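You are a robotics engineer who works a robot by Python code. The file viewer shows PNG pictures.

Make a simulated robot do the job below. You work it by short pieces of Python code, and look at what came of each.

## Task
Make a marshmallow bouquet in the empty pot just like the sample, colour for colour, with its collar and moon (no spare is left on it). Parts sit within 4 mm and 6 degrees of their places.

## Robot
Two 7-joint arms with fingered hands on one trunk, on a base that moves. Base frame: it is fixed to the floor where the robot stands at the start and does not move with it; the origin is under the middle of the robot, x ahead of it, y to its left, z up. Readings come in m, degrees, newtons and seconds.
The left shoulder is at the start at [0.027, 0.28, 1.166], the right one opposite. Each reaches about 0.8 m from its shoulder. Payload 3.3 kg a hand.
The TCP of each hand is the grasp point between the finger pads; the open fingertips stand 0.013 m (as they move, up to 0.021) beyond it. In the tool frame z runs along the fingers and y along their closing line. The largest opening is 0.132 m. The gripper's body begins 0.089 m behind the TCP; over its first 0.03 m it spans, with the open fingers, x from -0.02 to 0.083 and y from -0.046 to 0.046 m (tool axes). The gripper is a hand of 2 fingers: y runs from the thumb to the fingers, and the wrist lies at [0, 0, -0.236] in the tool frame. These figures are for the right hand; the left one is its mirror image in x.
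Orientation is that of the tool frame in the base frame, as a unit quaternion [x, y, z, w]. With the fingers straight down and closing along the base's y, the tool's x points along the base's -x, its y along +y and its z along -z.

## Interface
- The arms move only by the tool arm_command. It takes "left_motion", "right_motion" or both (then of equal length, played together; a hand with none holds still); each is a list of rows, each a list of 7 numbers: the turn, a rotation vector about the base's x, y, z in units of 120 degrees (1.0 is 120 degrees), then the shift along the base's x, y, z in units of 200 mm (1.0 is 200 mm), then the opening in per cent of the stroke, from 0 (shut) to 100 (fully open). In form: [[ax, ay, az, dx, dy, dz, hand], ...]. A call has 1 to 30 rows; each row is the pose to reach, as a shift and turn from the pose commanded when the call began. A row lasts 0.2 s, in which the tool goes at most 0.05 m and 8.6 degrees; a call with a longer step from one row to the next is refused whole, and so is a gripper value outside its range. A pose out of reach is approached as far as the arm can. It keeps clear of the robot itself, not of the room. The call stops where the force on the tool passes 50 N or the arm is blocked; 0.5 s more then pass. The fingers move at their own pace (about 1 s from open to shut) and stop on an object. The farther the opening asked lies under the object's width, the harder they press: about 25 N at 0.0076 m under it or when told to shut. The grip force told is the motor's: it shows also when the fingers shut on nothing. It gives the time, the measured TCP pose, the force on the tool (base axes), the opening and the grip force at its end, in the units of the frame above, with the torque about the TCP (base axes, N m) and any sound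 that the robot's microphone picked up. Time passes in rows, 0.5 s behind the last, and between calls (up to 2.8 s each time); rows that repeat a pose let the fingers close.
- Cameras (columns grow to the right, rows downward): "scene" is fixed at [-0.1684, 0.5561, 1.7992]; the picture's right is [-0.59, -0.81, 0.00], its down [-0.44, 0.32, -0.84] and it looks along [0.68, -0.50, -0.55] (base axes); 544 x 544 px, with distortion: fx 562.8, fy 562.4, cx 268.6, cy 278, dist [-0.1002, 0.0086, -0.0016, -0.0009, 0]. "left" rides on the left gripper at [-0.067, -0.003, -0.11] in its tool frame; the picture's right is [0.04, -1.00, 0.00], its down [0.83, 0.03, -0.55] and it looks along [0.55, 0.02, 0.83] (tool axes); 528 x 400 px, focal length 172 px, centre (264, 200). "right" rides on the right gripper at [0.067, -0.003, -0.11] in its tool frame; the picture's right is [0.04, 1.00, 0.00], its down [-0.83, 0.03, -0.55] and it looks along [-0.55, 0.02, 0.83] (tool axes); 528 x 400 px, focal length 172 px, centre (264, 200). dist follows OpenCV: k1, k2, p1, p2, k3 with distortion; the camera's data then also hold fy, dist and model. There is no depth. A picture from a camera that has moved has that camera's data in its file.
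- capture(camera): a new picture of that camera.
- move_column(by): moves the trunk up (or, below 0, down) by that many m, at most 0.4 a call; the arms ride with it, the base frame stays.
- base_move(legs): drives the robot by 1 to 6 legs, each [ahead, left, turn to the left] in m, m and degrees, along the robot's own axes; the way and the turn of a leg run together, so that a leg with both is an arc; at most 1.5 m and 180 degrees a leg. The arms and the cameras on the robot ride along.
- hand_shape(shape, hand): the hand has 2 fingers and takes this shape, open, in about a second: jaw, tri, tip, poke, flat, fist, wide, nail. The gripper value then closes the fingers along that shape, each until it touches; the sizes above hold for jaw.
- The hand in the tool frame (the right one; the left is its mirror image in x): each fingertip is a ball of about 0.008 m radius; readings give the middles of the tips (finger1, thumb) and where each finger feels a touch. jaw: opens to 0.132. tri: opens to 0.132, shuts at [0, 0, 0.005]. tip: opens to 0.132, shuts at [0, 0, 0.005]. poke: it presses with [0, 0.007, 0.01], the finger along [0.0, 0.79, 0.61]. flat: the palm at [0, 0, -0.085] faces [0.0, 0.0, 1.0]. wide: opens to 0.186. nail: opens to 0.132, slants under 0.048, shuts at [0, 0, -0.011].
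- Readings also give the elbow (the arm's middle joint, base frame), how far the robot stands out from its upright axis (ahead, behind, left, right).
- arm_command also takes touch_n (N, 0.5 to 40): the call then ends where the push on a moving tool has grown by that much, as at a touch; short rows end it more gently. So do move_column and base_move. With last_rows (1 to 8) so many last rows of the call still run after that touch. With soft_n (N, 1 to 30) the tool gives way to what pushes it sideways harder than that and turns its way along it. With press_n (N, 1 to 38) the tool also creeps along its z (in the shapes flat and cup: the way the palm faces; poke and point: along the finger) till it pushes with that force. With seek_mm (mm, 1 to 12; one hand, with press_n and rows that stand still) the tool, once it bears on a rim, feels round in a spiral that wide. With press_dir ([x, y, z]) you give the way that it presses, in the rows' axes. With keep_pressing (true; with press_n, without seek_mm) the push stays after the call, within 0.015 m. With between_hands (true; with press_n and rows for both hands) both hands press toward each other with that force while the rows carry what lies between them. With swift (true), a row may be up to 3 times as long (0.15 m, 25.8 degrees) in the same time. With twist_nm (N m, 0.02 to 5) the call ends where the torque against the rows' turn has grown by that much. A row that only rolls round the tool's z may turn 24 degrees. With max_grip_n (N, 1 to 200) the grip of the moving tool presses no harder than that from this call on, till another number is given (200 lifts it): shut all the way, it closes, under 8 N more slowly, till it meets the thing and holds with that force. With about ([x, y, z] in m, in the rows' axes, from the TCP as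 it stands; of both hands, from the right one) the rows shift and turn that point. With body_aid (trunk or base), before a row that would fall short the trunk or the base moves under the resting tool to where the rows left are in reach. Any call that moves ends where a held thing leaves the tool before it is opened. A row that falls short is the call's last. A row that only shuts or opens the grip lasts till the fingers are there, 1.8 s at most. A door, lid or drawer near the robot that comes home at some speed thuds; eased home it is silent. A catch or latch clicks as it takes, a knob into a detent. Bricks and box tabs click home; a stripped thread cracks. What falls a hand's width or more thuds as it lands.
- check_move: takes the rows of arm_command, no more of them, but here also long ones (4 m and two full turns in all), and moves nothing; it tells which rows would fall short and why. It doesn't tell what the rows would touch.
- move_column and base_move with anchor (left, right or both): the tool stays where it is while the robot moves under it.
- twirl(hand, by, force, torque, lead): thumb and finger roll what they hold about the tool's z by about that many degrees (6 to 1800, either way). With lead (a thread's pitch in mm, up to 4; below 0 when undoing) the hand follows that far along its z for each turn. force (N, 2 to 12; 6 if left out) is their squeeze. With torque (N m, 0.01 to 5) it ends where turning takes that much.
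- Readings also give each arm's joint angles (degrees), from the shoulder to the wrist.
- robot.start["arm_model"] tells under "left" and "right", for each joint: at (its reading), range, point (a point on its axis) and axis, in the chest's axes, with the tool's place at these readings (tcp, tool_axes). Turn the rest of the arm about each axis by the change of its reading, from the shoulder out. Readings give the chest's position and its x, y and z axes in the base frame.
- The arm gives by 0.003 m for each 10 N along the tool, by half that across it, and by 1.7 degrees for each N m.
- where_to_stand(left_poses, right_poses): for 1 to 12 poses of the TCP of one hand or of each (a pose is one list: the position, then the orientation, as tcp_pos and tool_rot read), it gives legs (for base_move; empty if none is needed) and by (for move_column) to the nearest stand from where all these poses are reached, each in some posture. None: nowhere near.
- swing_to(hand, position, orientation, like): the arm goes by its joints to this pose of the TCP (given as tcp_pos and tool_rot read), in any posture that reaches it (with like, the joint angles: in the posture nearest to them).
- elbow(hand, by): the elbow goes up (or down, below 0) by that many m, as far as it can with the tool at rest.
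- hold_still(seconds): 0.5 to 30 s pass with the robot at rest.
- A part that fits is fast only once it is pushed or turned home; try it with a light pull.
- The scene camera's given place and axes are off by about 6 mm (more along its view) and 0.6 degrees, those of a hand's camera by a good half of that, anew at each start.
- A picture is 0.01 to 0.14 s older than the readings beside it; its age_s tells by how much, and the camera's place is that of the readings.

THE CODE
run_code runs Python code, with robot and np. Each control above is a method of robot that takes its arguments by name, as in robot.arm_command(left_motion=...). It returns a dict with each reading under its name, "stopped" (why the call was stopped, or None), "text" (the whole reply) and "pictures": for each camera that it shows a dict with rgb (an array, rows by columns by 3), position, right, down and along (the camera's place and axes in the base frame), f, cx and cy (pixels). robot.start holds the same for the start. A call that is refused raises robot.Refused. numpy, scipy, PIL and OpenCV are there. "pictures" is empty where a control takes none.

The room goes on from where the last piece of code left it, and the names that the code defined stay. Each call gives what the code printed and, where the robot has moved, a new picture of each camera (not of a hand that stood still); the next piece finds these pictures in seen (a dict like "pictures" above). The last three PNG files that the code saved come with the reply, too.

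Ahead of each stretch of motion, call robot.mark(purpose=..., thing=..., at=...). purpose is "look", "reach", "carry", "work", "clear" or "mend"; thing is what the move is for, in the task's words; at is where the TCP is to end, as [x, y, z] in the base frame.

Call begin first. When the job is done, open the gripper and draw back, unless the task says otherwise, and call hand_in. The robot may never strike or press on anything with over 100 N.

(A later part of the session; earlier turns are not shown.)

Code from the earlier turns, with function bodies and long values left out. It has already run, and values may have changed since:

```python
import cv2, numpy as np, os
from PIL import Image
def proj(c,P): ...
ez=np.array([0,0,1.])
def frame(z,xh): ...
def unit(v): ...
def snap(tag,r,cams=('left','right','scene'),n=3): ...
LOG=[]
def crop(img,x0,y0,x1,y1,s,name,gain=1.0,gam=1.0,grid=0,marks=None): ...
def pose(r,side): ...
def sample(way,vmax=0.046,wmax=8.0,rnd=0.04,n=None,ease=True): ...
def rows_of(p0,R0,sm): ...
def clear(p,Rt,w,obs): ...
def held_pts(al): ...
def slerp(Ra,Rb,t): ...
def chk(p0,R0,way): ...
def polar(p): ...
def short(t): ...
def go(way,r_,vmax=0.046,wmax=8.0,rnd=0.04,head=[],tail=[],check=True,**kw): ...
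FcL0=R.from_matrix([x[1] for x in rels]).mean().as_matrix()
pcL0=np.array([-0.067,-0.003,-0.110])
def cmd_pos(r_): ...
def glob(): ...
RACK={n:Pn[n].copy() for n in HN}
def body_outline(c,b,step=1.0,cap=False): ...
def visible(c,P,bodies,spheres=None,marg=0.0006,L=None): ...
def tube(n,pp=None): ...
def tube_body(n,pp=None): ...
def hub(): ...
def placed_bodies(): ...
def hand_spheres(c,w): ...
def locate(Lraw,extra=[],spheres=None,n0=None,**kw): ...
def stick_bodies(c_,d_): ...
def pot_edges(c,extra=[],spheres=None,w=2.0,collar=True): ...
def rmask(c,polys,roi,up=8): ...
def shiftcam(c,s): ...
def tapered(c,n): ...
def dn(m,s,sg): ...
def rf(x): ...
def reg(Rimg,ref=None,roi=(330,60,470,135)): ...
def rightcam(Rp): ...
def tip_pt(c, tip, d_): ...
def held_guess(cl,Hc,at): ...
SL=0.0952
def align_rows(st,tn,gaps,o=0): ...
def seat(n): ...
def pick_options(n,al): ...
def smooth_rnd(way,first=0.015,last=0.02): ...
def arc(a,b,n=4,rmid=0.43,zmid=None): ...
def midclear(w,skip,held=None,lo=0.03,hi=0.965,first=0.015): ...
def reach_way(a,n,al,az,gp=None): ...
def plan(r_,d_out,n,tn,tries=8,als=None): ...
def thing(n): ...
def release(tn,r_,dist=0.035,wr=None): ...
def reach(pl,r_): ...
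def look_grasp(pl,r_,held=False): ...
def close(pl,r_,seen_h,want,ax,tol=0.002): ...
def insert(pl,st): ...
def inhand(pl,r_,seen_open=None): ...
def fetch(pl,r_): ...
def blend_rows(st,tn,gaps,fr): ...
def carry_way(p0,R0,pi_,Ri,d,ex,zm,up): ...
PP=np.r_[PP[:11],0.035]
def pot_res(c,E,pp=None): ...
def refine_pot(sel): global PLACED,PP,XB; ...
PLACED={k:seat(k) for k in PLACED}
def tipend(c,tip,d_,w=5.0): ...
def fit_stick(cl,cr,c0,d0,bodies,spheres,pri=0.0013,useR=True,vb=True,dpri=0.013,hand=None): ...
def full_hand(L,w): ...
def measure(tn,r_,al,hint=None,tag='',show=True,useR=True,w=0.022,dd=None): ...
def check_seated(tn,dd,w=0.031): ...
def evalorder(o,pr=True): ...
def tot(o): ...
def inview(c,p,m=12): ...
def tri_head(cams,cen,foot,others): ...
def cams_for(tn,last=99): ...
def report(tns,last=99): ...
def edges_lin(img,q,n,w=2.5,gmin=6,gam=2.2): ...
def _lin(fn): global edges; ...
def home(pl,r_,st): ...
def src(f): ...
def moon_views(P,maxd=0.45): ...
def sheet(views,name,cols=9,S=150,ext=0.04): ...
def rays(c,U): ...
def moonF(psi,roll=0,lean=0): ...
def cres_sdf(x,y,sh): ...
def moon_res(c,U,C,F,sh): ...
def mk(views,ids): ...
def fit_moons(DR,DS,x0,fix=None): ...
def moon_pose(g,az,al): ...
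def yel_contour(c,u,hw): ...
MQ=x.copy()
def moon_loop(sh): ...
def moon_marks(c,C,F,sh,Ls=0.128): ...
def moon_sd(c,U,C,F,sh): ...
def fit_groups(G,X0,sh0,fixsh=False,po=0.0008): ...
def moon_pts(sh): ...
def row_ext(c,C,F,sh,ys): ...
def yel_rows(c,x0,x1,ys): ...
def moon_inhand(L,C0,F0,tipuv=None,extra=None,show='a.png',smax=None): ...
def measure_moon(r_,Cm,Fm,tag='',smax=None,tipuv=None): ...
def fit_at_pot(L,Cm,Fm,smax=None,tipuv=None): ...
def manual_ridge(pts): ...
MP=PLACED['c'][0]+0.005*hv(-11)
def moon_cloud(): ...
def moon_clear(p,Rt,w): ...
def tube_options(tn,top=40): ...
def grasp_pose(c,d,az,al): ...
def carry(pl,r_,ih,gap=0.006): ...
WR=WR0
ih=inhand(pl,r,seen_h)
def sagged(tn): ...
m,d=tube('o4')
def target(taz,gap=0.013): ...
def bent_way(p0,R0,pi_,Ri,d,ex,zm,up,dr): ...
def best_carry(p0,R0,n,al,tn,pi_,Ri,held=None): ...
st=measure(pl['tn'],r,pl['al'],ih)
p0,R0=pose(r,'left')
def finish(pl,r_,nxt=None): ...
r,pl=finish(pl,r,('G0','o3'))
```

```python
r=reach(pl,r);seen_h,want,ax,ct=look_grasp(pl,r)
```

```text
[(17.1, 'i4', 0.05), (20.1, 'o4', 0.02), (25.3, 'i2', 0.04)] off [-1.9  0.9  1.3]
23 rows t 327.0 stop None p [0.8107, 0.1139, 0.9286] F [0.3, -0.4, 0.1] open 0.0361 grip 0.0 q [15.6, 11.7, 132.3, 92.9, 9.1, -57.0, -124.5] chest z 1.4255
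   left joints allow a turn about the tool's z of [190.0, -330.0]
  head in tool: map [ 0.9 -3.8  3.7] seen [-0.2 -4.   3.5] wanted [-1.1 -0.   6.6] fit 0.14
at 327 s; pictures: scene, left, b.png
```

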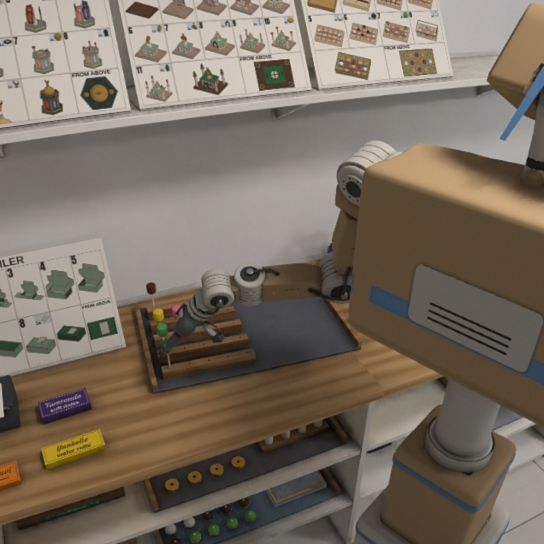

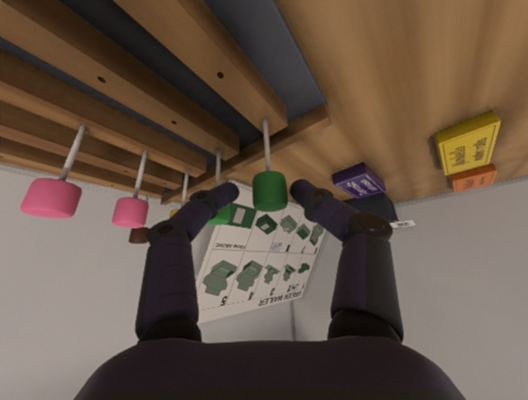

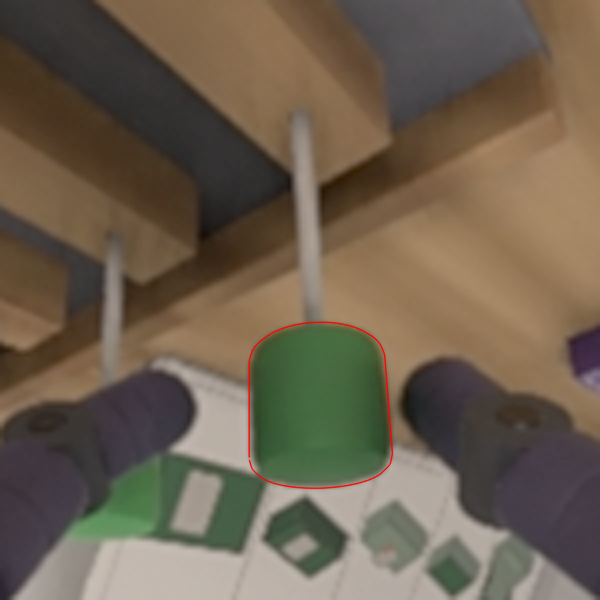

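```python
r,st=fetch(pl,r)
```

```text
corrected [ 1.  -4.  -3.1]
t 328.3 stop None p [0.8089, 0.1161, 0.9325] F [0.0, -0.4, 0.5] open 0.0214 grip 8.2 q [15.5, 11.6, 132.5, 93.8, 8.9, -58.0, -124.4] chest z 1.4255
   left_touch [[-0.001, 0.0135, 0.0049], [-0.0005, -0.0129, 0.0056]]
   left joints allow a turn about the tool's z of [190.0, -330.0]
  head in tool: map [-1.  -1.6  6.3] seen [-1.1 -0.1  6.7] wanted [-1.1 -0.   6.6] fit 0.21
  in hand [-1.5 -0.1  6. ] [ 0.581 -0.017 -0.814]
[(23.7, 'o1', 0.85), (29.5, 'P1', 0.24), (29.9, 'o4', 0.96), (0, -0.022), (1.09, 0.03, -0.04)] off [ 2.  -1.  -2.7]
23 rows t 335.4 stop None p [0.5298, -0.4828, 1.0092] F [0.6, -0.6, -0.1] open 0.0215 grip 3.6 q [-23.0, -5.9, 26.5, 119.5, -43.9, -35.5, -94.5] chest z 1.4243
   left_touch [[0.0007, 0.0128, 0.0061], [0.0003, -0.0129, 0.0057]]
   left joints allow a turn about the tool's z of [90.0, -60.0]
   line n 19 res -0.01+-0.77 tip (-0.15, 23);   line n 10 res -0.62+-0.12 tip None;
  pot edges 330 med 0.36 n [ 0.1  0.  -0.3 -0.6  0.2  0.4] 
  head [-0.7  0.3  6.4] axis [ 0.597 -0.02  -0.802] gap 7.9 lat(side,fore) [ 0.7 -0.6] prior [-0.1  0.4  7.8] angle 1.4
at 335 s; pictures: scene, left, b.png, a.png
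```

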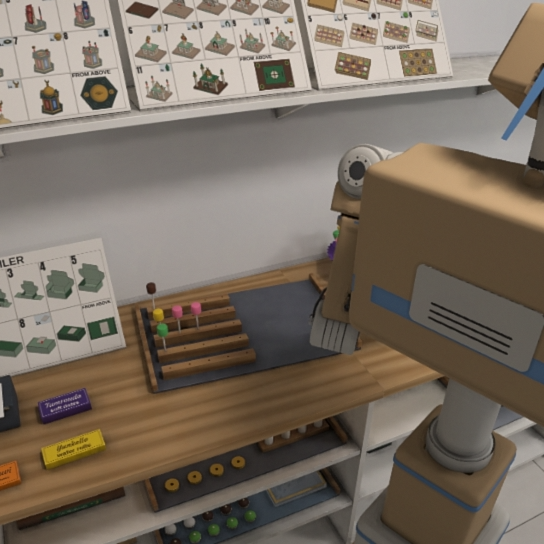

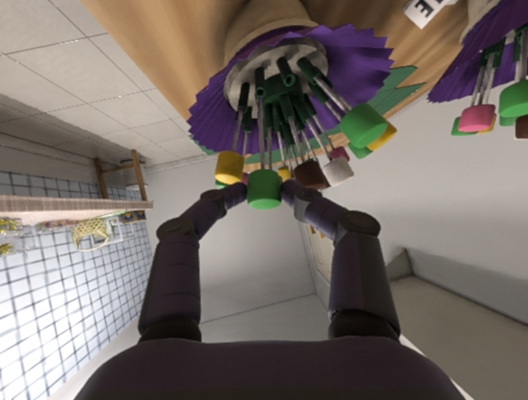

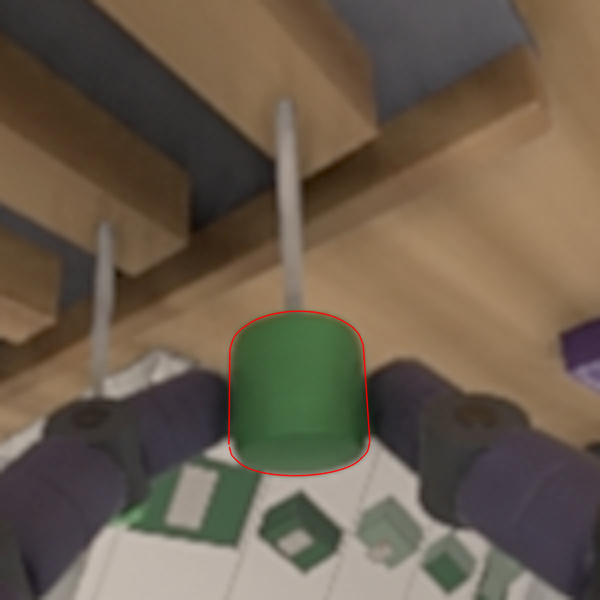

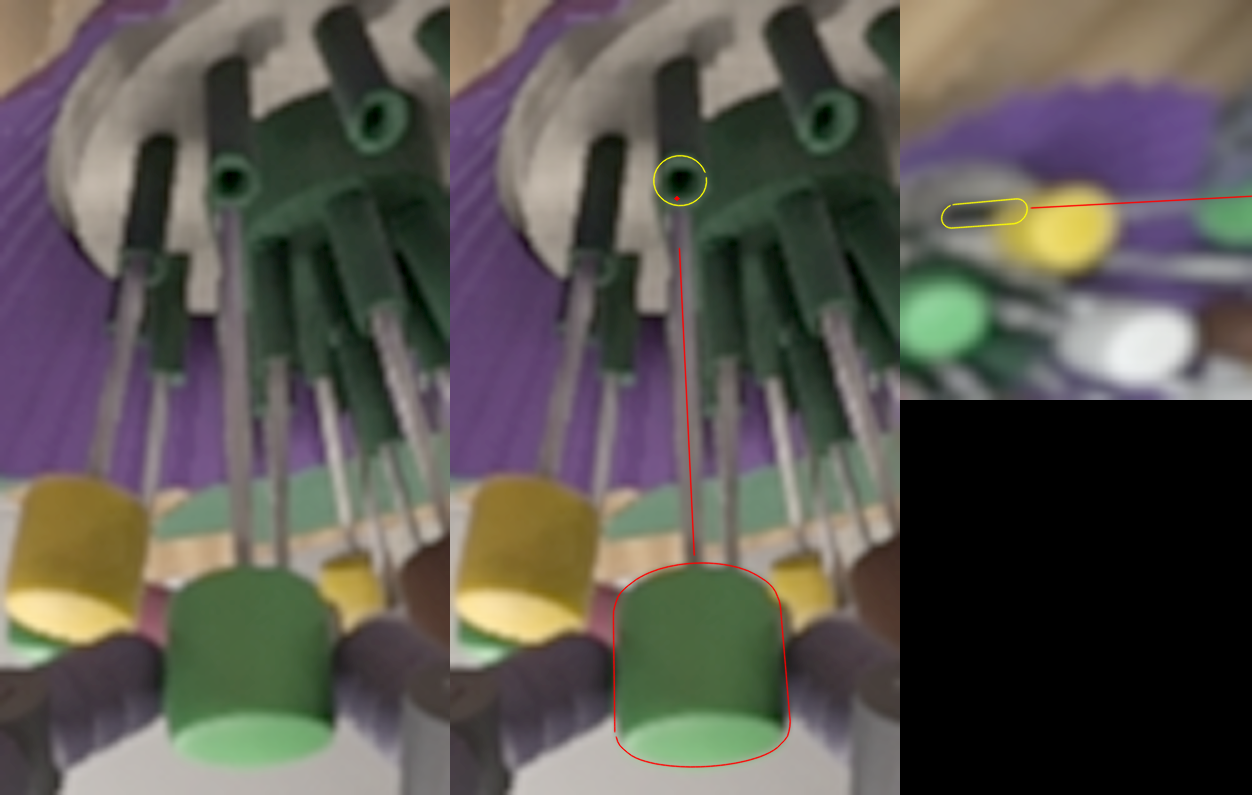

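```python
L=st['pic']['L'];cl=st['cl'];m,d=tube('o3')
u=proj(cl,m)[0];x0=int(u[0]-18);y0=int(u[1]-14)
tip=st['c']-SL*st['d']
A=crop(L['rgb'],x0,y0,x0+36,y0+44,14,None,gam=0.55)
B=crop(L['rgb'],x0,y0,x0+36,y0+44,14,None,gam=0.55,marks=[(body_outline(cl,tube_body('o3'),cap=True)[1],(255,255,0),'l'),(proj(cl,tip_pt(cl,tip,st['d'])),(255,0,0)),(proj(cl,tip_pt(cl,m+st['gap']*d,d)),(0,255,255))])
Image.fromarray(np.hstack([A,B])).save('a.png')
Ft=frame(d,st['Rw'][:,1]);print(x0,y0,proj(cl,tip_pt(cl,tip,st['d'])),proj(cl,tip_pt(cl,tip+0.001*Ft[:,1],st['d'])),proj(cl,tip_pt(cl,tip+0.001*Ft[:,0],st['d'])))
print(L['rgb'][int(u[1]):int(u[1])+12,int(round(u[0]))].tolist())
p0,R0=pose(r,'left');print(short(chk(p0,R0,[(p0-0.02*d,R0,0),(p0-0.038*d,R0,0)])),r['left_elbow'],(Ft.T@(cmd_pos(r)-st['pw'])*1000).round(1))
```

```text
241 77 [[258.9045  95.2235]] [[258.9673  96.2044]] [[257.8562  95.2795]]
[[0, 2, 0], [0, 3, 0], [0, 7, 1], [6, 18, 8], [20, 34, 22], [40, 52, 42], [45, 52, 47], [48, 49, 50], [52, 48, 53], [57, 50, 57], [59, 52, 58], [59, 52, 59]]
ok [0.4216, -0.0559, 1.1493] [ 1.9 -1.8  5. ]
at 335 s; pictures: scene, a.png
```

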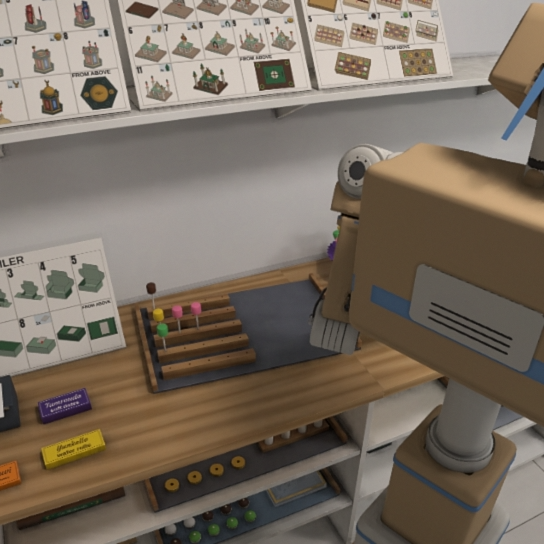

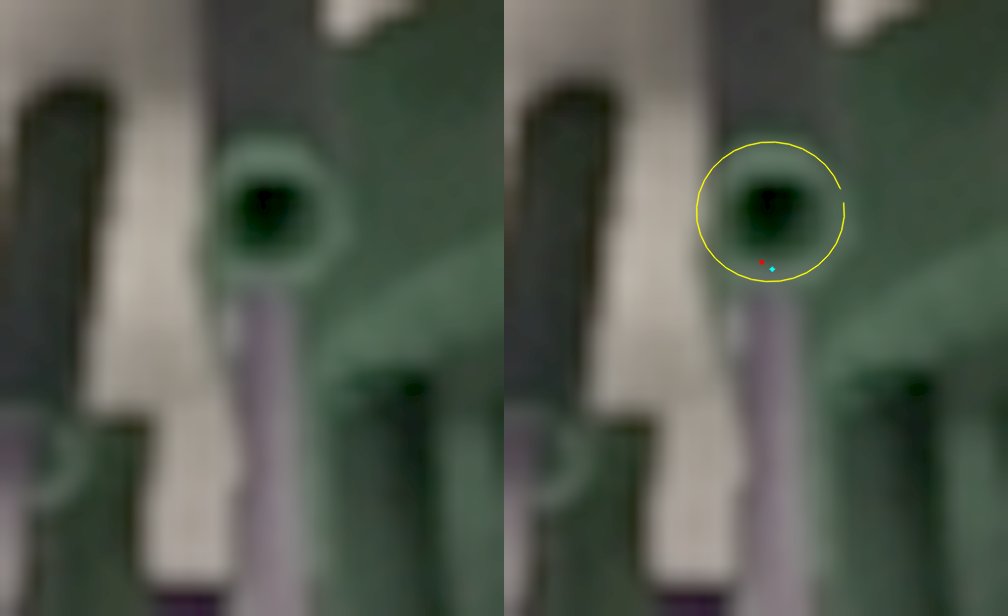

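```python
_tipend=tipend
def tipend(c,tip,d_,w=5.0):
    q=proj(c,[tip_pt(c,tip,d_),tip+0.01*d_]);return np.array([259.6,97.5]),unit(q[0]-q[1]),30
try: st=measure('o3',r,pl['al'],st,dd=LOG[-1],show=False,useR=False)
finally: tipend=_tipend
r,st2=home(pl,r,st);print(r['left_gripper_force'],r['left_joint angles'])
```

```text
line n 20 res 0.00+-0.80 tip (0.12, 30);
  pot edges 328 med 0.37 n [ 0.1  0.1 -0.2 -0.6  0.2  0.4] 
  head [-0.1  0.3  7.4] axis [ 0.584 -0.021 -0.812] gap 7.5 lat(side,fore) [0.7 2.1] prior [ 0.7 -0.6  8. ] angle 0.8
  cmd-true [ 1.9 -1.7] correct by [-1.3 -1. ]
  11 rows None [-1.0, 0.5, 0.9] [0.5343, -0.4916, 0.9777]
   line n 15 res 0.07+-0.78 tip None;   line n 0 res 0.00+-0.00 tip None;
  pot edges 321 med 0.46 n [ 1.  -0.6  0.1 -1.4 -0.2  0.8] 
  head [0.1 0.3 7.1] axis [ 0.582 -0.016 -0.813] gap -24.2 lat(side,fore) [-0.8  0.3] prior [ -0.3   0.1 -24.5] angle 0.1
3.3 [-20.9, -6.3, 25.5, 110.8, -39.2, -31.2, -102.0]
at 338 s; pictures: scene, left, a.png
```

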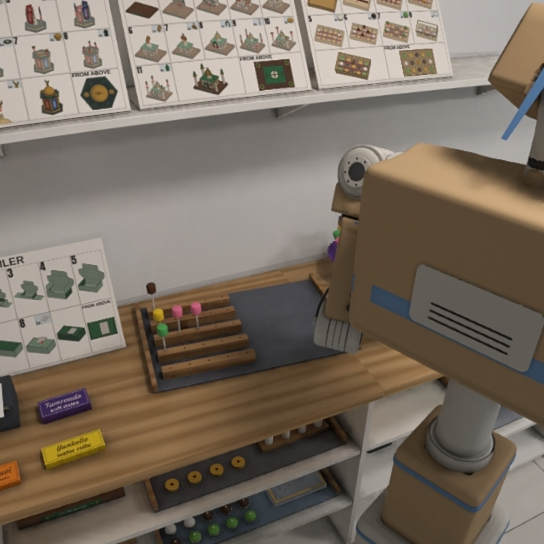

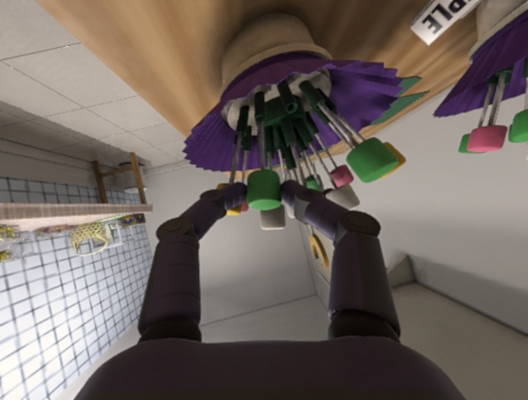

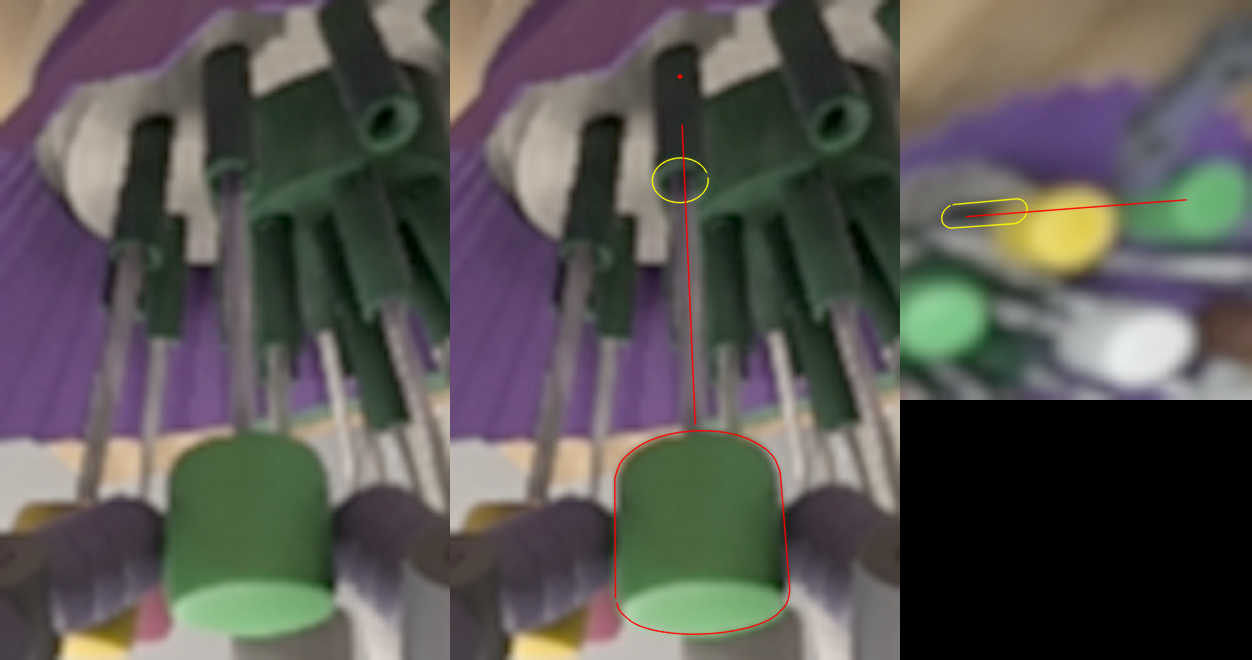

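```python
r,pl=finish(pl,r,('P1','o2')); print(pl)
```

```text
t 340.0 stop None p [0.5277, -0.4775, 1.0098] F [-0.2, 0.2, -0.3] open 0.0302 grip 0.0 q [-24.3, -5.8, 25.8, 120.3, -42.7, -35.0, -95.1] chest z 1.4243
   left joints allow a turn about the tool's z of [90.0, -60.0]
  o3 rests: depth 22.6 r 88.7 z 972.9 azimuth off -2.8 mm tilt 22.3 off-axis 0.8
  P1 o2 al 30 az 15 taz -45 (11.1, 37) (7.6, 16.5, 20) 13,14,15,16/the arm can't /0.058
  P1 o2 al 20 az 15 taz -50 (11.1, 31) (7.9, 18.4, 19) 14,15,16/body/0.056
  P1 o2 al 30 az 30 taz -45 (17.8, 40) (7.6, 16.5, 20) 15/joint 3 at its/0.034
  P1 o2 al 25 az 15 taz -45 (11.1, 37) (7.8, 15.9, 18) 14/the arm can't /0.054
  P1 o2 al 20 az 30 taz -50 (17.8, 30) (7.9, 18.4, 19) 14,15,16/body/0.038
  P1 o2 al 25 az 30 taz -45 (17.8, 35) (7.8, 15.9, 18) ok
  reach [(15.6, 'o3', 0.05), (20.5, 'i2', 0.1), (24.1, 'o1', 0.13)] carry [(19.4, 'o3', 0.95), (20.3, 'o1', 0.86), (27.9, 'o3s', 0.96), (0, 0.005), (1.09, 0.03, -0.04)]
{'n': 'P1', 'tn': 'o2', 'al': 25, 'az': 30, 'taz': -45}
at 340 s; pictures: scene, left, c.png
```

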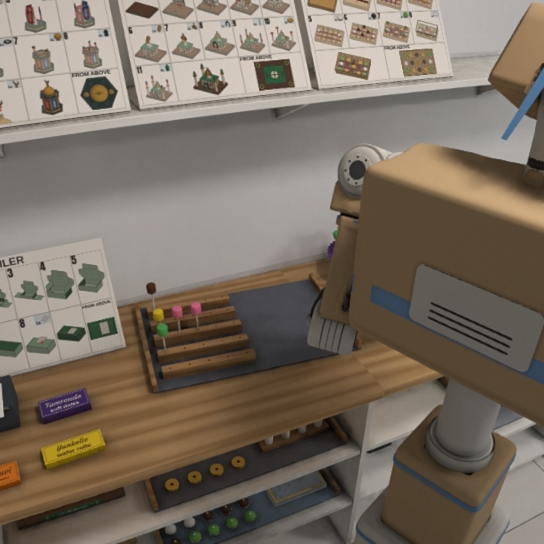

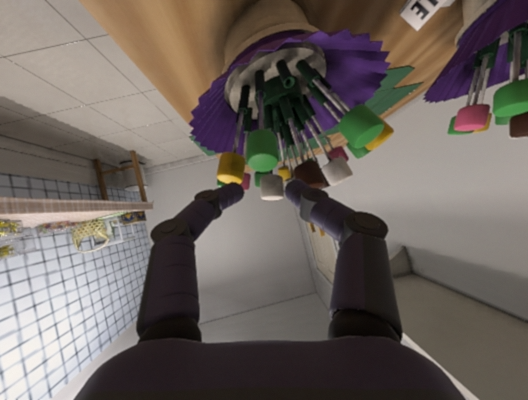

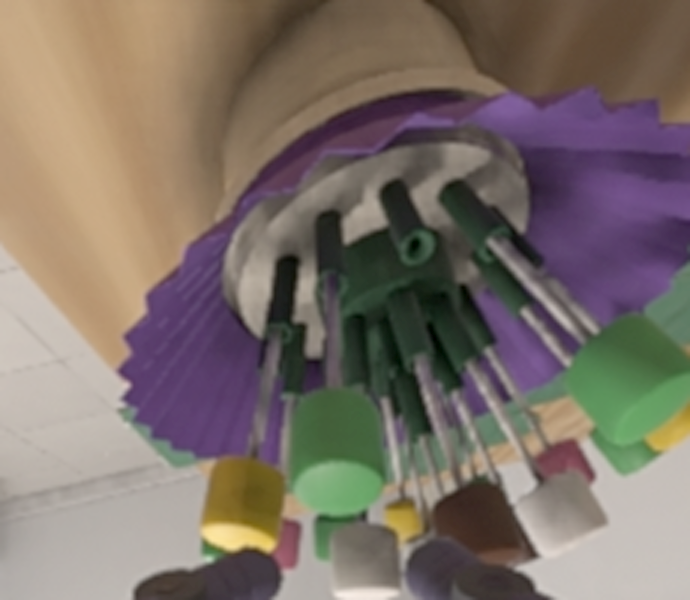

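```python
r=reach(pl,r);seen_h,want,ax,ct=look_grasp(pl,r);print(r['left_elbow'])
```

```text
[(15.6, 'o3', 0.05), (20.5, 'i2', 0.1), (24.1, 'o1', 0.13)] off [-1.3  2.2  0.6]
20 rows t 345.0 stop None p [0.9031, -0.0185, 0.932] F [0.1, 0.2, -0.3] open 0.0371 grip 0.1 q [-19.9, 17.4, 78.4, 80.6, -26.0, -69.9, -27.7] chest z 1.4239
   left joints allow a turn about the tool's z of [230.0, -360.0]
  head in tool: map [-2.5 -1.4  5.5] seen [-2.9 -0.9  5.4] wanted [-0.8  0.   6.8] fit 0.23
[0.5523, -0.0387, 1.1702]
at 345 s; pictures: scene, left, b.png
```

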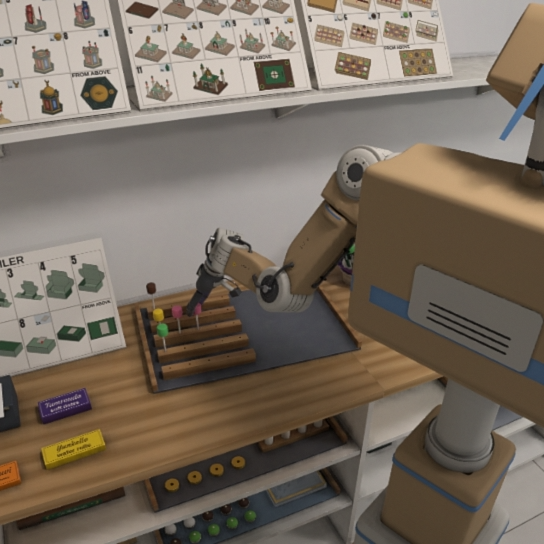

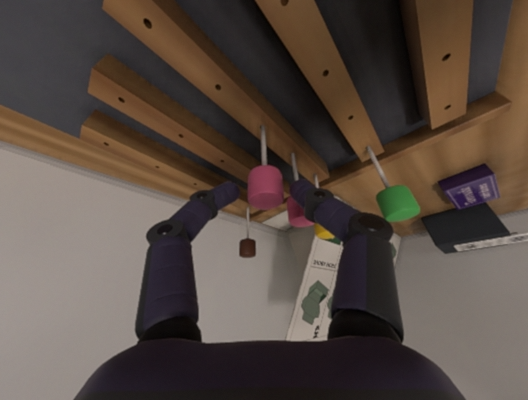

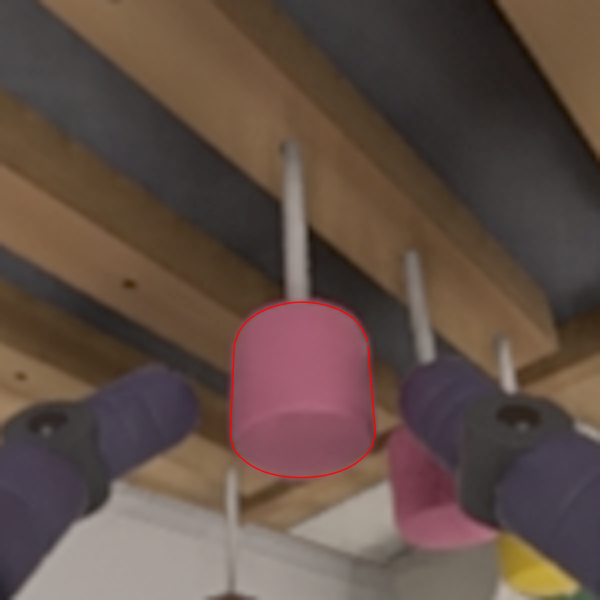

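```python
r=close(pl,r,seen_h,want,ax);ih=inhand(pl,r,seen_h)
p0,R0=pose(r,'left');m,d=tube('o2');al=pl['al'];held=held_pts(al);obs=[v for k,v in PLACED.items() if k!='c']
for taz in (-40,-45,-50):
    pi_,Ri=target(taz);print(taz,polar(pi_),[round(clear(pi_-e*d,Ri,0.030,obs)*1000,1) for e in (0,0.02,0.038)])
    for zm,up,dr in ((1.09,0.03,-0.04),(1.09,0.03,-0.02),(1.105,0.045,-0.02),(1.12,0.06,-0.02)):
        w=bent_way(p0,R0,pi_,Ri,d,(0,0.005),zm,up,dr);sm=sample(w,rnd=smooth_rnd(w))
        print('  ',zm,up,dr,midclear(w,('P1','o2'),held,lo=0.05,hi=1.0),short(robot.check_move(left_motion=rows_of(p0,R0,sm+[(pi_-0.04*d,Ri,0)]))['text'].split('\n')[0]),len(sm))
```

```text
corrected [-2.  -0.9 -1.4]
t 346.4 stop None p [0.9016, -0.0203, 0.9328] F [-0.4, 0.4, 0.6] open 0.0206 grip 8.4 q [-19.8, 17.0, 78.5, 81.4, -26.2, -70.4, -27.6] chest z 1.4239
   left_touch [[-0.0006, 0.0128, 0.0055], [-0.0003, -0.013, 0.0046]]
   left joints allow a turn about the tool's z of [230.0, -360.0]
  head in tool: map [-1.1 -2.1  6.9] seen [ 0.1 -0.   8.3] wanted [-0.8  0.   6.8] fit 0.22
  in hand [-0.8 -0.1  6.7] [ 0.426 -0.002 -0.905]
-40 (np.float64(0.358234288642372), np.float64(-70.48000221934942)) [np.float64(16.9), np.float64(9.5), np.float64(7.0)]
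   1.09 0.03 -0.04 [(19.1, 'o3', 0.94), (20.2, 'i2', 1.0), (22.1, 'o1', 0.86)] ok 18
   1.09 0.03 -0.02 [(5.1, 'o1', 0.88), (21.3, 'i2', 0.99), (22.0, 'o3', 0.95)] ok 18
   1.105 0.045 -0.02 [(12.9, 'o1', 0.87), (21.1, 'i2', 0.99), (21.8, 'o3', 0.94)] ok 19
   1.12 0.06 -0.02 [(18.5, 'i2', 1.0), (22.5, 'o3', 0.95), (25.2, 'o1', 0.86)] ok 19
-45 (np.float64(0.35812076058663356), np.float64(-70.44819145693992)) [np.float64(18.1), np.float64(11.1), np.float64(8.1)]
   1.09 0.03 -0.04 [(19.1, 'o3', 0.94), (21.1, 'i2', 1.0), (22.0, 'o1', 0.86)] ok 18
   1.09 0.03 -0.02 [(5.0, 'o1', 0.88), (22.0, 'o3', 0.95), (22.2, 'i2', 0.99)] ok 18
   1.105 0.045 -0.02 [(12.9, 'o1', 0.87), (21.8, 'o3', 0.94), (21.9, 'i2', 0.99)] ok 19
   1.12 0.06 -0.02 [(19.5, 'i2', 1.0), (22.5, 'o3', 0.95), (25.1, 'o1', 0.86)] ok 19
-50 (np.float64(0.3580234286245396), np.float64(-70.41427881580188)) [np.float64(19.4), np.float64(12.8), np.float64(5.7)]
   1.09 0.03 -0.04 [(19.1, 'o3', 0.94), (21.8, 'i2', 1.0), (21.9, 'o1', 0.86)] 17,18,19/the arm can't /0.035 18
   1.09 0.03 -0.02 [(5.0, 'o1', 0.87), (22.0, 'o3', 0.95), (22.8, 'i2', 0.99)] 17,18,19/the arm can't /0.035 18
   1.105 0.045 -0.02 [(12.8, 'o1', 0.87), (21.8, 'o3', 0.94), (22.6, 'i2', 0.99)] 18,19,20/body/0.031 19
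   1.12 0.06 -0.02 [(20.3, 'i2', 1.0), (22.6, 'o3', 0.95), (25.1, 'o1', 0.86)] ok 19
at 346 s; pictures: scene, left, b.png
```

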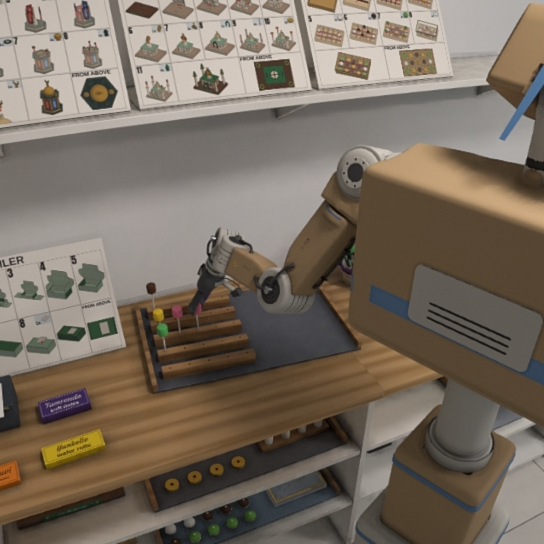

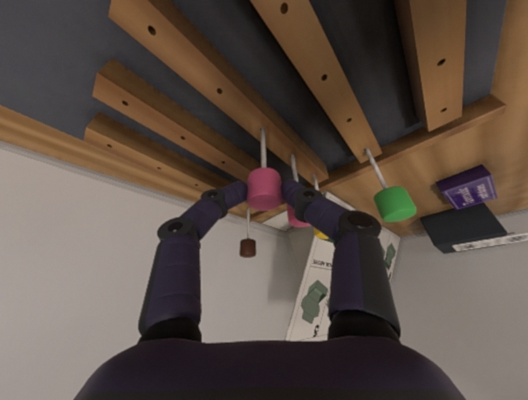

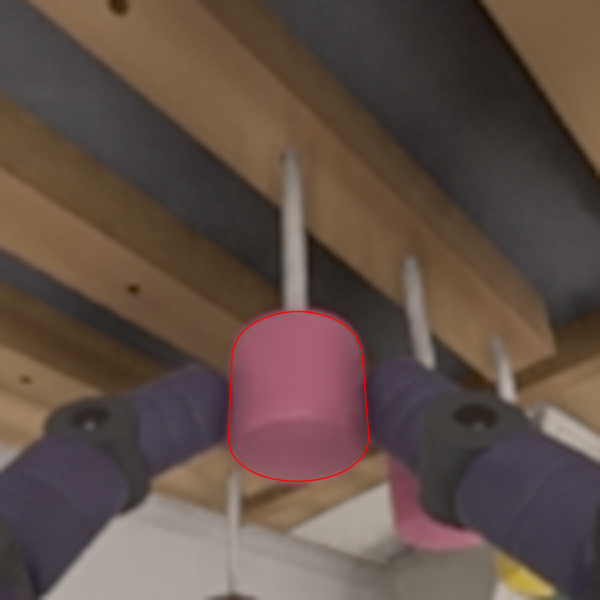

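```python
pi_,Ri=target(-45);off=p0-cmd_pos(r);w=bent_way(p0,R0,pi_,Ri,d,(0,0.005),1.12,0.06,-0.02);w=w[:2]+[(p+0.6*off,Rm,o) for p,Rm,o in w[2:]]
sm=sample(w,rnd=smooth_rnd(w));hd=[(p0+0.008*ez,R0,0)] if np.linalg.norm(sm[0][0]-p0)>0.016 else []
t=short(robot.check_move(left_motion=rows_of(p0,R0,hd+sm+[(w[-1][0]-0.04*d,Ri,0)]))['text'].split('\n')[0]);print(t,off.round(4));assert t=='ok'
robot.mark(purpose='carry',thing=thing('P1'),at=(pi_-0.038*d).tolist())
r=go(w,r,rnd=smooth_rnd(w),head=hd);RACK.pop('P1');st=measure('o2',r,pl['al'],ih)
print(r['left_elbow'],(frame(d,st['Rw'][:,1]).T@(cmd_pos(r)-st['pw'])*1000).round(1))
```

```text
ok [ 0.0022 -0.0004 -0.0007]
20 rows t 351.8 stop None p [0.5754, -0.4795, 1.0147] F [0.1, 0.1, 0.5] open 0.0201 grip 3.3 q [-12.4, 38.5, -24.9, 125.5, 14.3, -68.4, -19.9] chest z 1.4251
   left_touch [[0.0006, 0.0126, 0.005], [0.0007, -0.0122, 0.0049]]
   left joints allow a turn about the tool's z of [260.0, -120.0]
   line n 24 res -0.01+-0.09 tip (0.04, 25);   line n 0 res 0.00+-0.00 tip None;
  pot edges 220 med 0.41 n [-0.5 -0.6  0.1 -0.8  0.4  0. ] 
  head [0.2 0.7 7. ] axis [ 0.421 -0.007 -0.907] gap 13.9 lat(side,fore) [4.4 1.5] prior [ 3.1 -0.1 13.8] angle 0.4
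[0.6203, -0.0869, 1.1915] [-2.3 -1.4 -0.6]
at 352 s; pictures: scene, left, a.png
```

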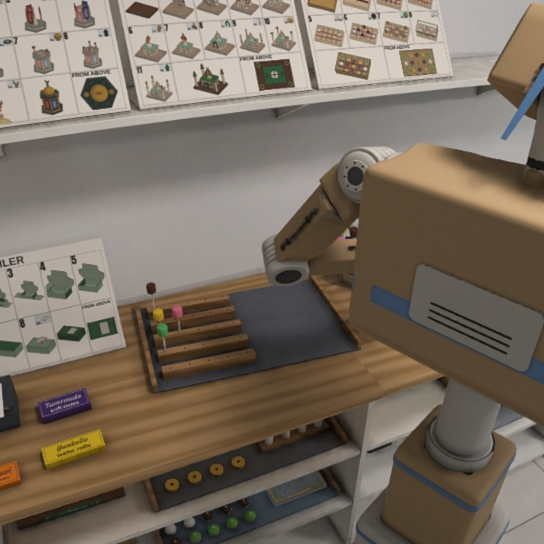

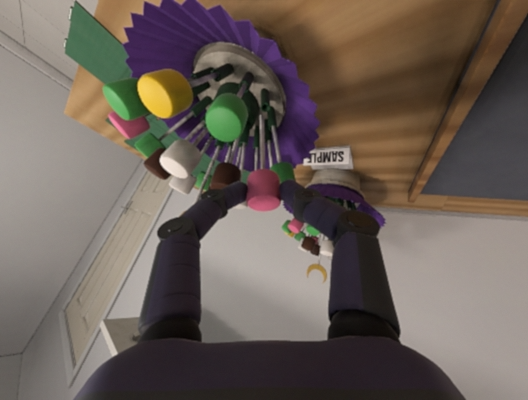

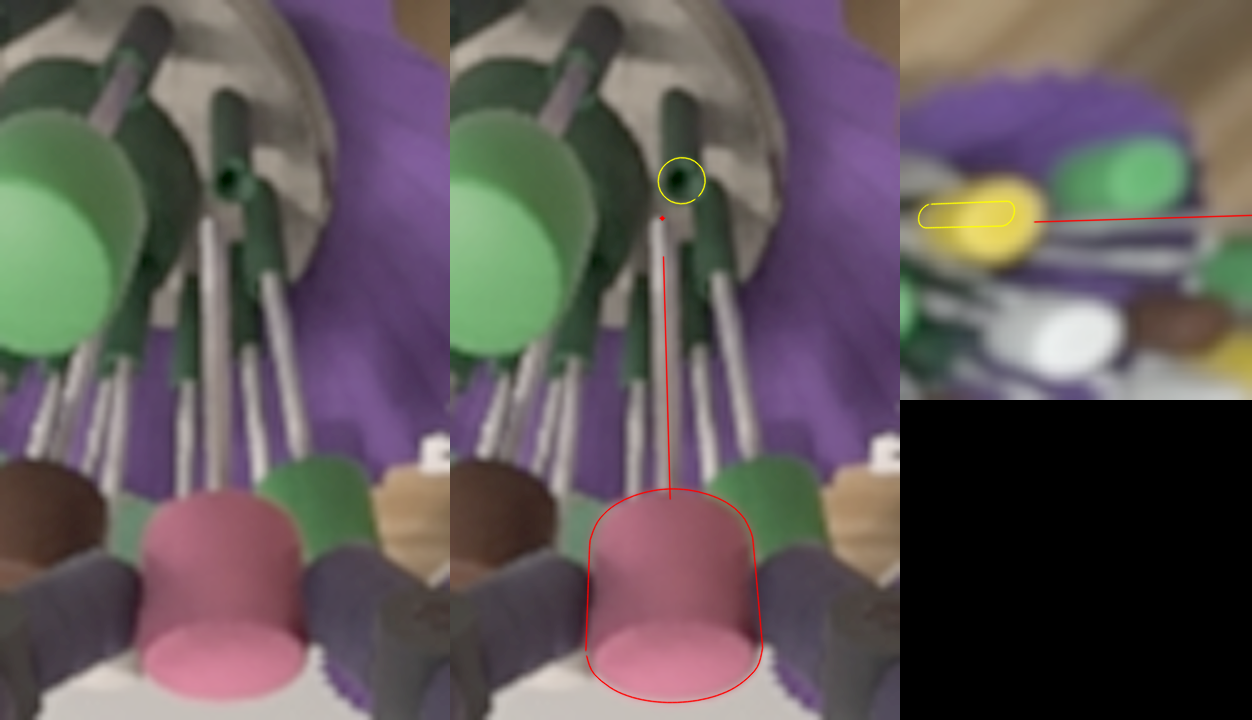

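```python
r,st2=home(pl,r,st);print(r['left_gripper_force'],r['left_joint angles'])
```

```text
cmd-true [-2.3 -1.4] correct by [-2.9 -0.8]
   line n 24 res 0.05+-0.80 tip (0.04, 30);   line n 0 res 0.00+-0.00 tip None;
  pot edges 193 med 0.32 n [ 0.1 -0.5  0.8 -1.3 -0.4  0.5] 
  head [0.5 0.2 7.1] axis [ 0.417 -0.008 -0.909] gap 2.4 lat(side,fore) [0.  0.2] prior [ 0.4 -0.6  2.5] angle 0.5
  cmd-true [-1.1 -0.5] correct by [ 0.1 -0. ]
  9 rows stopped in row 9 (left [0.4, -0.4, -0.3] [0.5743, -0.4902, 0.9775]
   line n 17 res -0.17+-0.67 tip None;   line n 0 res 0.00+-0.00 tip None;
  pot edges 203 med 0.38 n [-0.4  0.1 -0.4  0.1  0.2 -0.5] 
  head [1.8 0.3 6.1] axis [ 0.415 -0.022 -0.909] gap -23.5 lat(side,fore) [0.6 0.1] prior [ -0.8  -0.7 -25.1] angle 1.2
4.7 [-10.1, 36.2, -29.5, 116.8, 18.3, -62.0, -22.0]
at 356 s; pictures: scene, left, a.png
```

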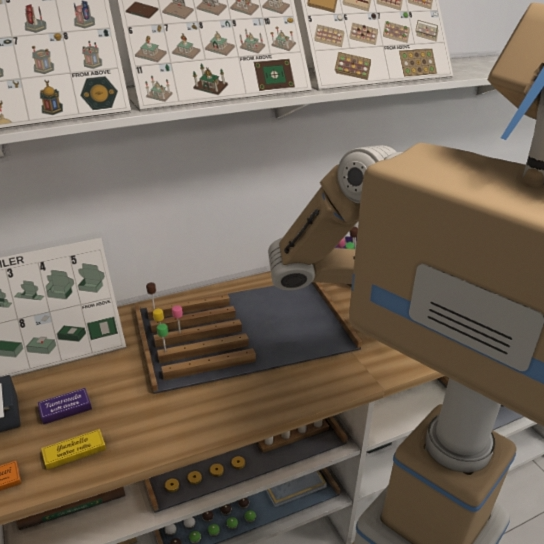

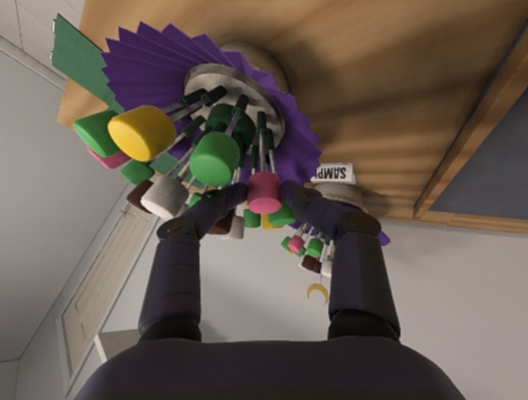

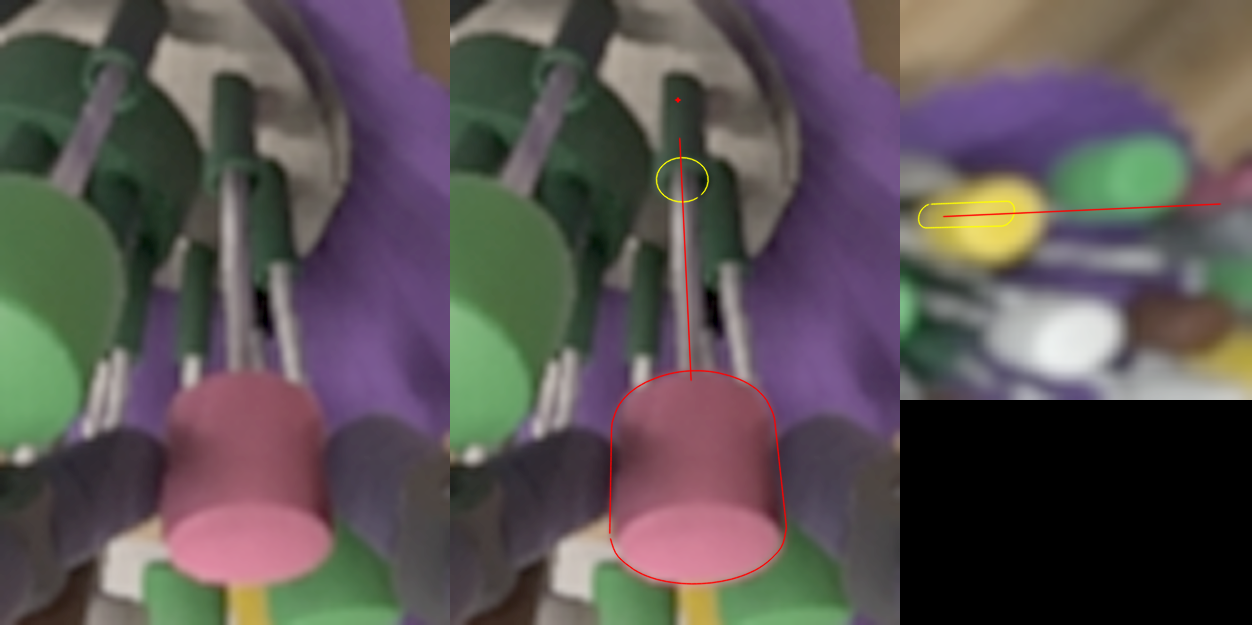

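```python
r,_=finish(pl,r)
p0,R0=pose(r,'left');PC=np.array([PP[0],PP[1],0.98])
for dv in ((0.0,0.07,0.09),(0.04,0.09,0.10),(0.08,0.10,0.11),(0.10,0.10,0.08),(0.12,0.12,0.12)):
    for taz,al in ((-70,40),(-85,40),(-60,35)):
        _,Re=moon_pose(p0,taz,al);pe=p0+dv;w=[(p0,R0,WR),(p0+0.025*unit(np.array([0.2,0.5,1])),slerp(R0,Re,0.1),WR),(pe,Re,100)]
        cam=dict(position=pe+Re@pcL0,right=Re@FcL0[:,0],down=Re@FcL0[:,1],along=Re@FcL0[:,2],f=172.4,cx=264.,cy=200.)
        print(dv,taz,al,midclear(w,(),lo=0.02,hi=1)[:1],short(chk(p0,R0,w[1:])),proj(cam,[PC,MP,PC-0.1*ez,MQ[6:9]]).round().astype(int).tolist())
```

```text
t 357.8 stop None p [0.5755, -0.4751, 1.0089] F [0.6, 0.1, 0.6] open 0.0301 grip 0.0 q [-13.1, 39.2, -26.4, 125.1, 16.9, -67.1, -20.9] chest z 1.4258
   left joints allow a turn about the tool's z of [250.0, -120.0]
  o2 rests: depth 22.9 r 87.4 z 973.2 azimuth off 0.9 mm tilt 24.9 off-axis 2.6
(0.0, 0.07, 0.09) -70 40 [(21.4, 'i2', 0.02)] 2/joint 4 at its/0.031 [[224, 161], [225, 200], [226, 116], [354, 210]]
(0.0, 0.07, 0.09) -85 40 [(22.4, 'i2', 0.02)] 2/joint 4 at its/0.025 [[249, 163], [252, 201], [249, 120], [402, 201]]
(0.0, 0.07, 0.09) -60 35 [(21.0, 'i2', 0.02)] 2/joint 4 at its/0.029 [[209, 166], [207, 206], [213, 123], [329, 224]]
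(0.04, 0.09, 0.1) -70 40 [(21.4, 'i2', 0.02)] 2/joint 4 at its/0.046 [[202, 158], [201, 196], [205, 115], [334, 207]]
(0.04, 0.09, 0.1) -85 40 [(22.4, 'i2', 0.02)] 2/joint 1, 4 at /0.022 [[229, 164], [230, 199], [230, 122], [375, 200]]
(0.04, 0.09, 0.1) -60 35 [(21.0, 'i2', 0.02)] 2/joint 4 at its/0.045 [[184, 161], [181, 200], [191, 119], [311, 221]]
(0.08, 0.1, 0.11) -70 40 [(21.4, 'i2', 0.02)] 2/joint 4 at its/0.049 [[179, 153], [178, 191], [185, 110], [316, 203]]
(0.08, 0.1, 0.11) -85 40 [(22.4, 'i2', 0.02)] ok [[210, 162], [211, 196], [213, 122], [353, 197]]
(0.08, 0.1, 0.11) -60 35 [(21.0, 'i2', 0.02)] 2/joint 4 at its/0.058 [[159, 154], [154, 193], [169, 112], [295, 216]]
(0.1, 0.1, 0.08) -70 40 [(21.4, 'i2', 0.02)] ok [[165, 166], [163, 206], [172, 120], [310, 215]]
(0.1, 0.1, 0.08) -85 40 [(22.4, 'i2', 0.02)] ok [[199, 175], [199, 211], [203, 133], [346, 211]]
(0.1, 0.1, 0.08) -60 35 [(21.0, 'i2', 0.02)] ok [[142, 166], [134, 209], [154, 119], [289, 227]]
(0.12, 0.12, 0.12) -70 40 [(21.7, 'i2', 0.02)] ok [[159, 151], [156, 187], [166, 109], [297, 200]]
(0.12, 0.12, 0.12) -85 40 [(22.4, 'i2', 0.02)] ok [[194, 162], [194, 194], [198, 124], [330, 195]]
(0.12, 0.12, 0.12) -60 35 [(21.6, 'i2', 0.02)] 2/joint 4 at its/0.046 [[135, 149], [127, 188], [147, 108], [277, 212]]
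at 358 s; pictures: scene, left, c.png
```

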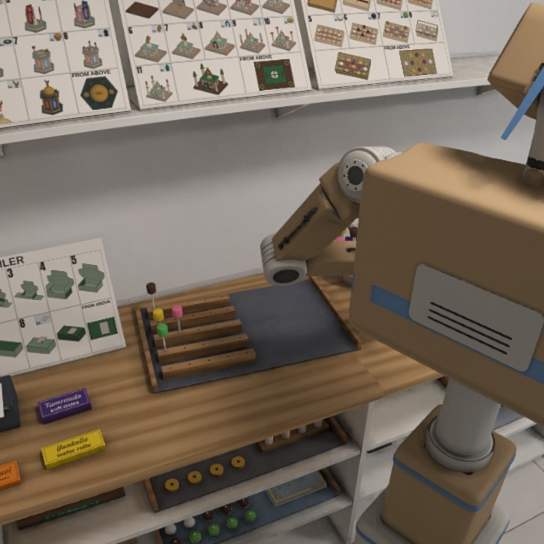

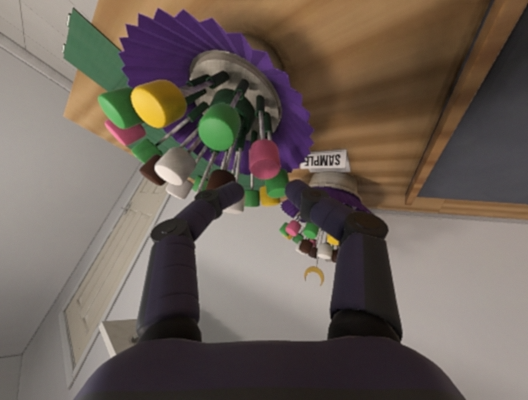

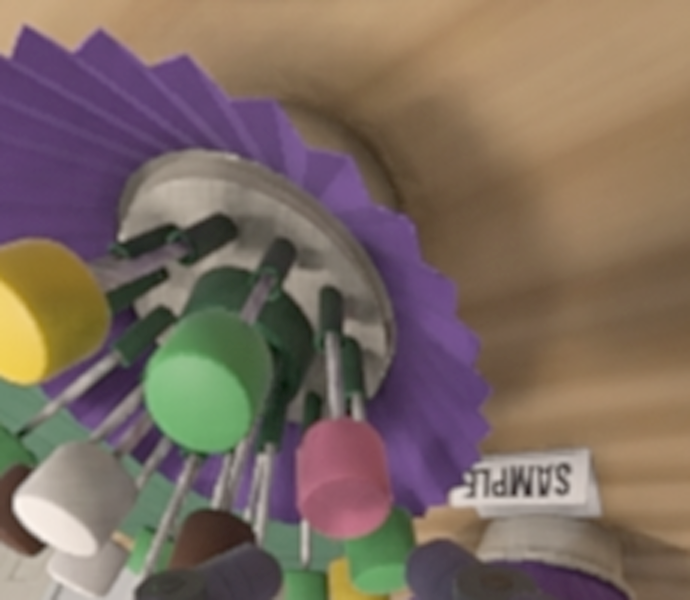

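```python
best=None
for dv,taz,al in (((0.11,0.09,0.15),-112,32),((0.11,0.10,0.14),-108,35),((0.12,0.11,0.13),-105,38),((0.12,0.12,0.12),-100,40),((0.12,0.12,0.12),-85,40)):
    _,Re=moon_pose(p0,taz,al);pe=p0+dv;w=[(p0,R0,WR),(p0+0.3*np.array(dv),slerp(R0,Re,0.2),WR),(pe,Re,100)]
    sm=sample(w,rnd=0.03);t=short(robot.check_move(left_motion=rows_of(p0,R0,sm))['text'].split('\n')[0])
    cam=dict(position=pe+Re@pcL0,right=Re@FcL0[:,0],down=Re@FcL0[:,1],along=Re@FcL0[:,2],f=172.4,cx=264.,cy=200.);pc=midclear(w,(),lo=0.02,hi=1)
    print(dv,taz,al,pc,t,len(sm),proj(cam,[PC,MP,PC-0.1*ez,MQ[6:9]]).round().astype(int).tolist())
    if t=='ok' and pc[0][0]>15: best=w;break
robot.mark(purpose='clear',thing='bouquet',at=pe.tolist())
r=go(best,r,rnd=0.03)
dd=snap('final',r,n=5)
crop(dd['left']['rgb'],150,50,380,250,5,'a.png',gam=0.75)
crop(dd['right']['rgb'],380,120,528,240,7,'b.png',gam=0.75)
```

```text
(0.11, 0.09, 0.15) -112 32 [(22.7, 'i2', 0.02), (23.0, 'o2', 0.02), (30.3, 'o3', 0.02)] ok 11 [[247, 169], [248, 197], [248, 137], [412, 166]]
11 rows t 360.4 stop None p [0.6863, -0.3854, 1.1593] F [0.1, 0.3, 0.0] open 0.1313 grip 0.1 q [-48.9, 69.0, 63.7, 121.8, -77.0, 5.2, -17.7] chest z 1.4253
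   left joints allow a turn about the tool's z of [150.0, -190.0]
at 360 s; pictures: scene, left, a.png, b.png
```

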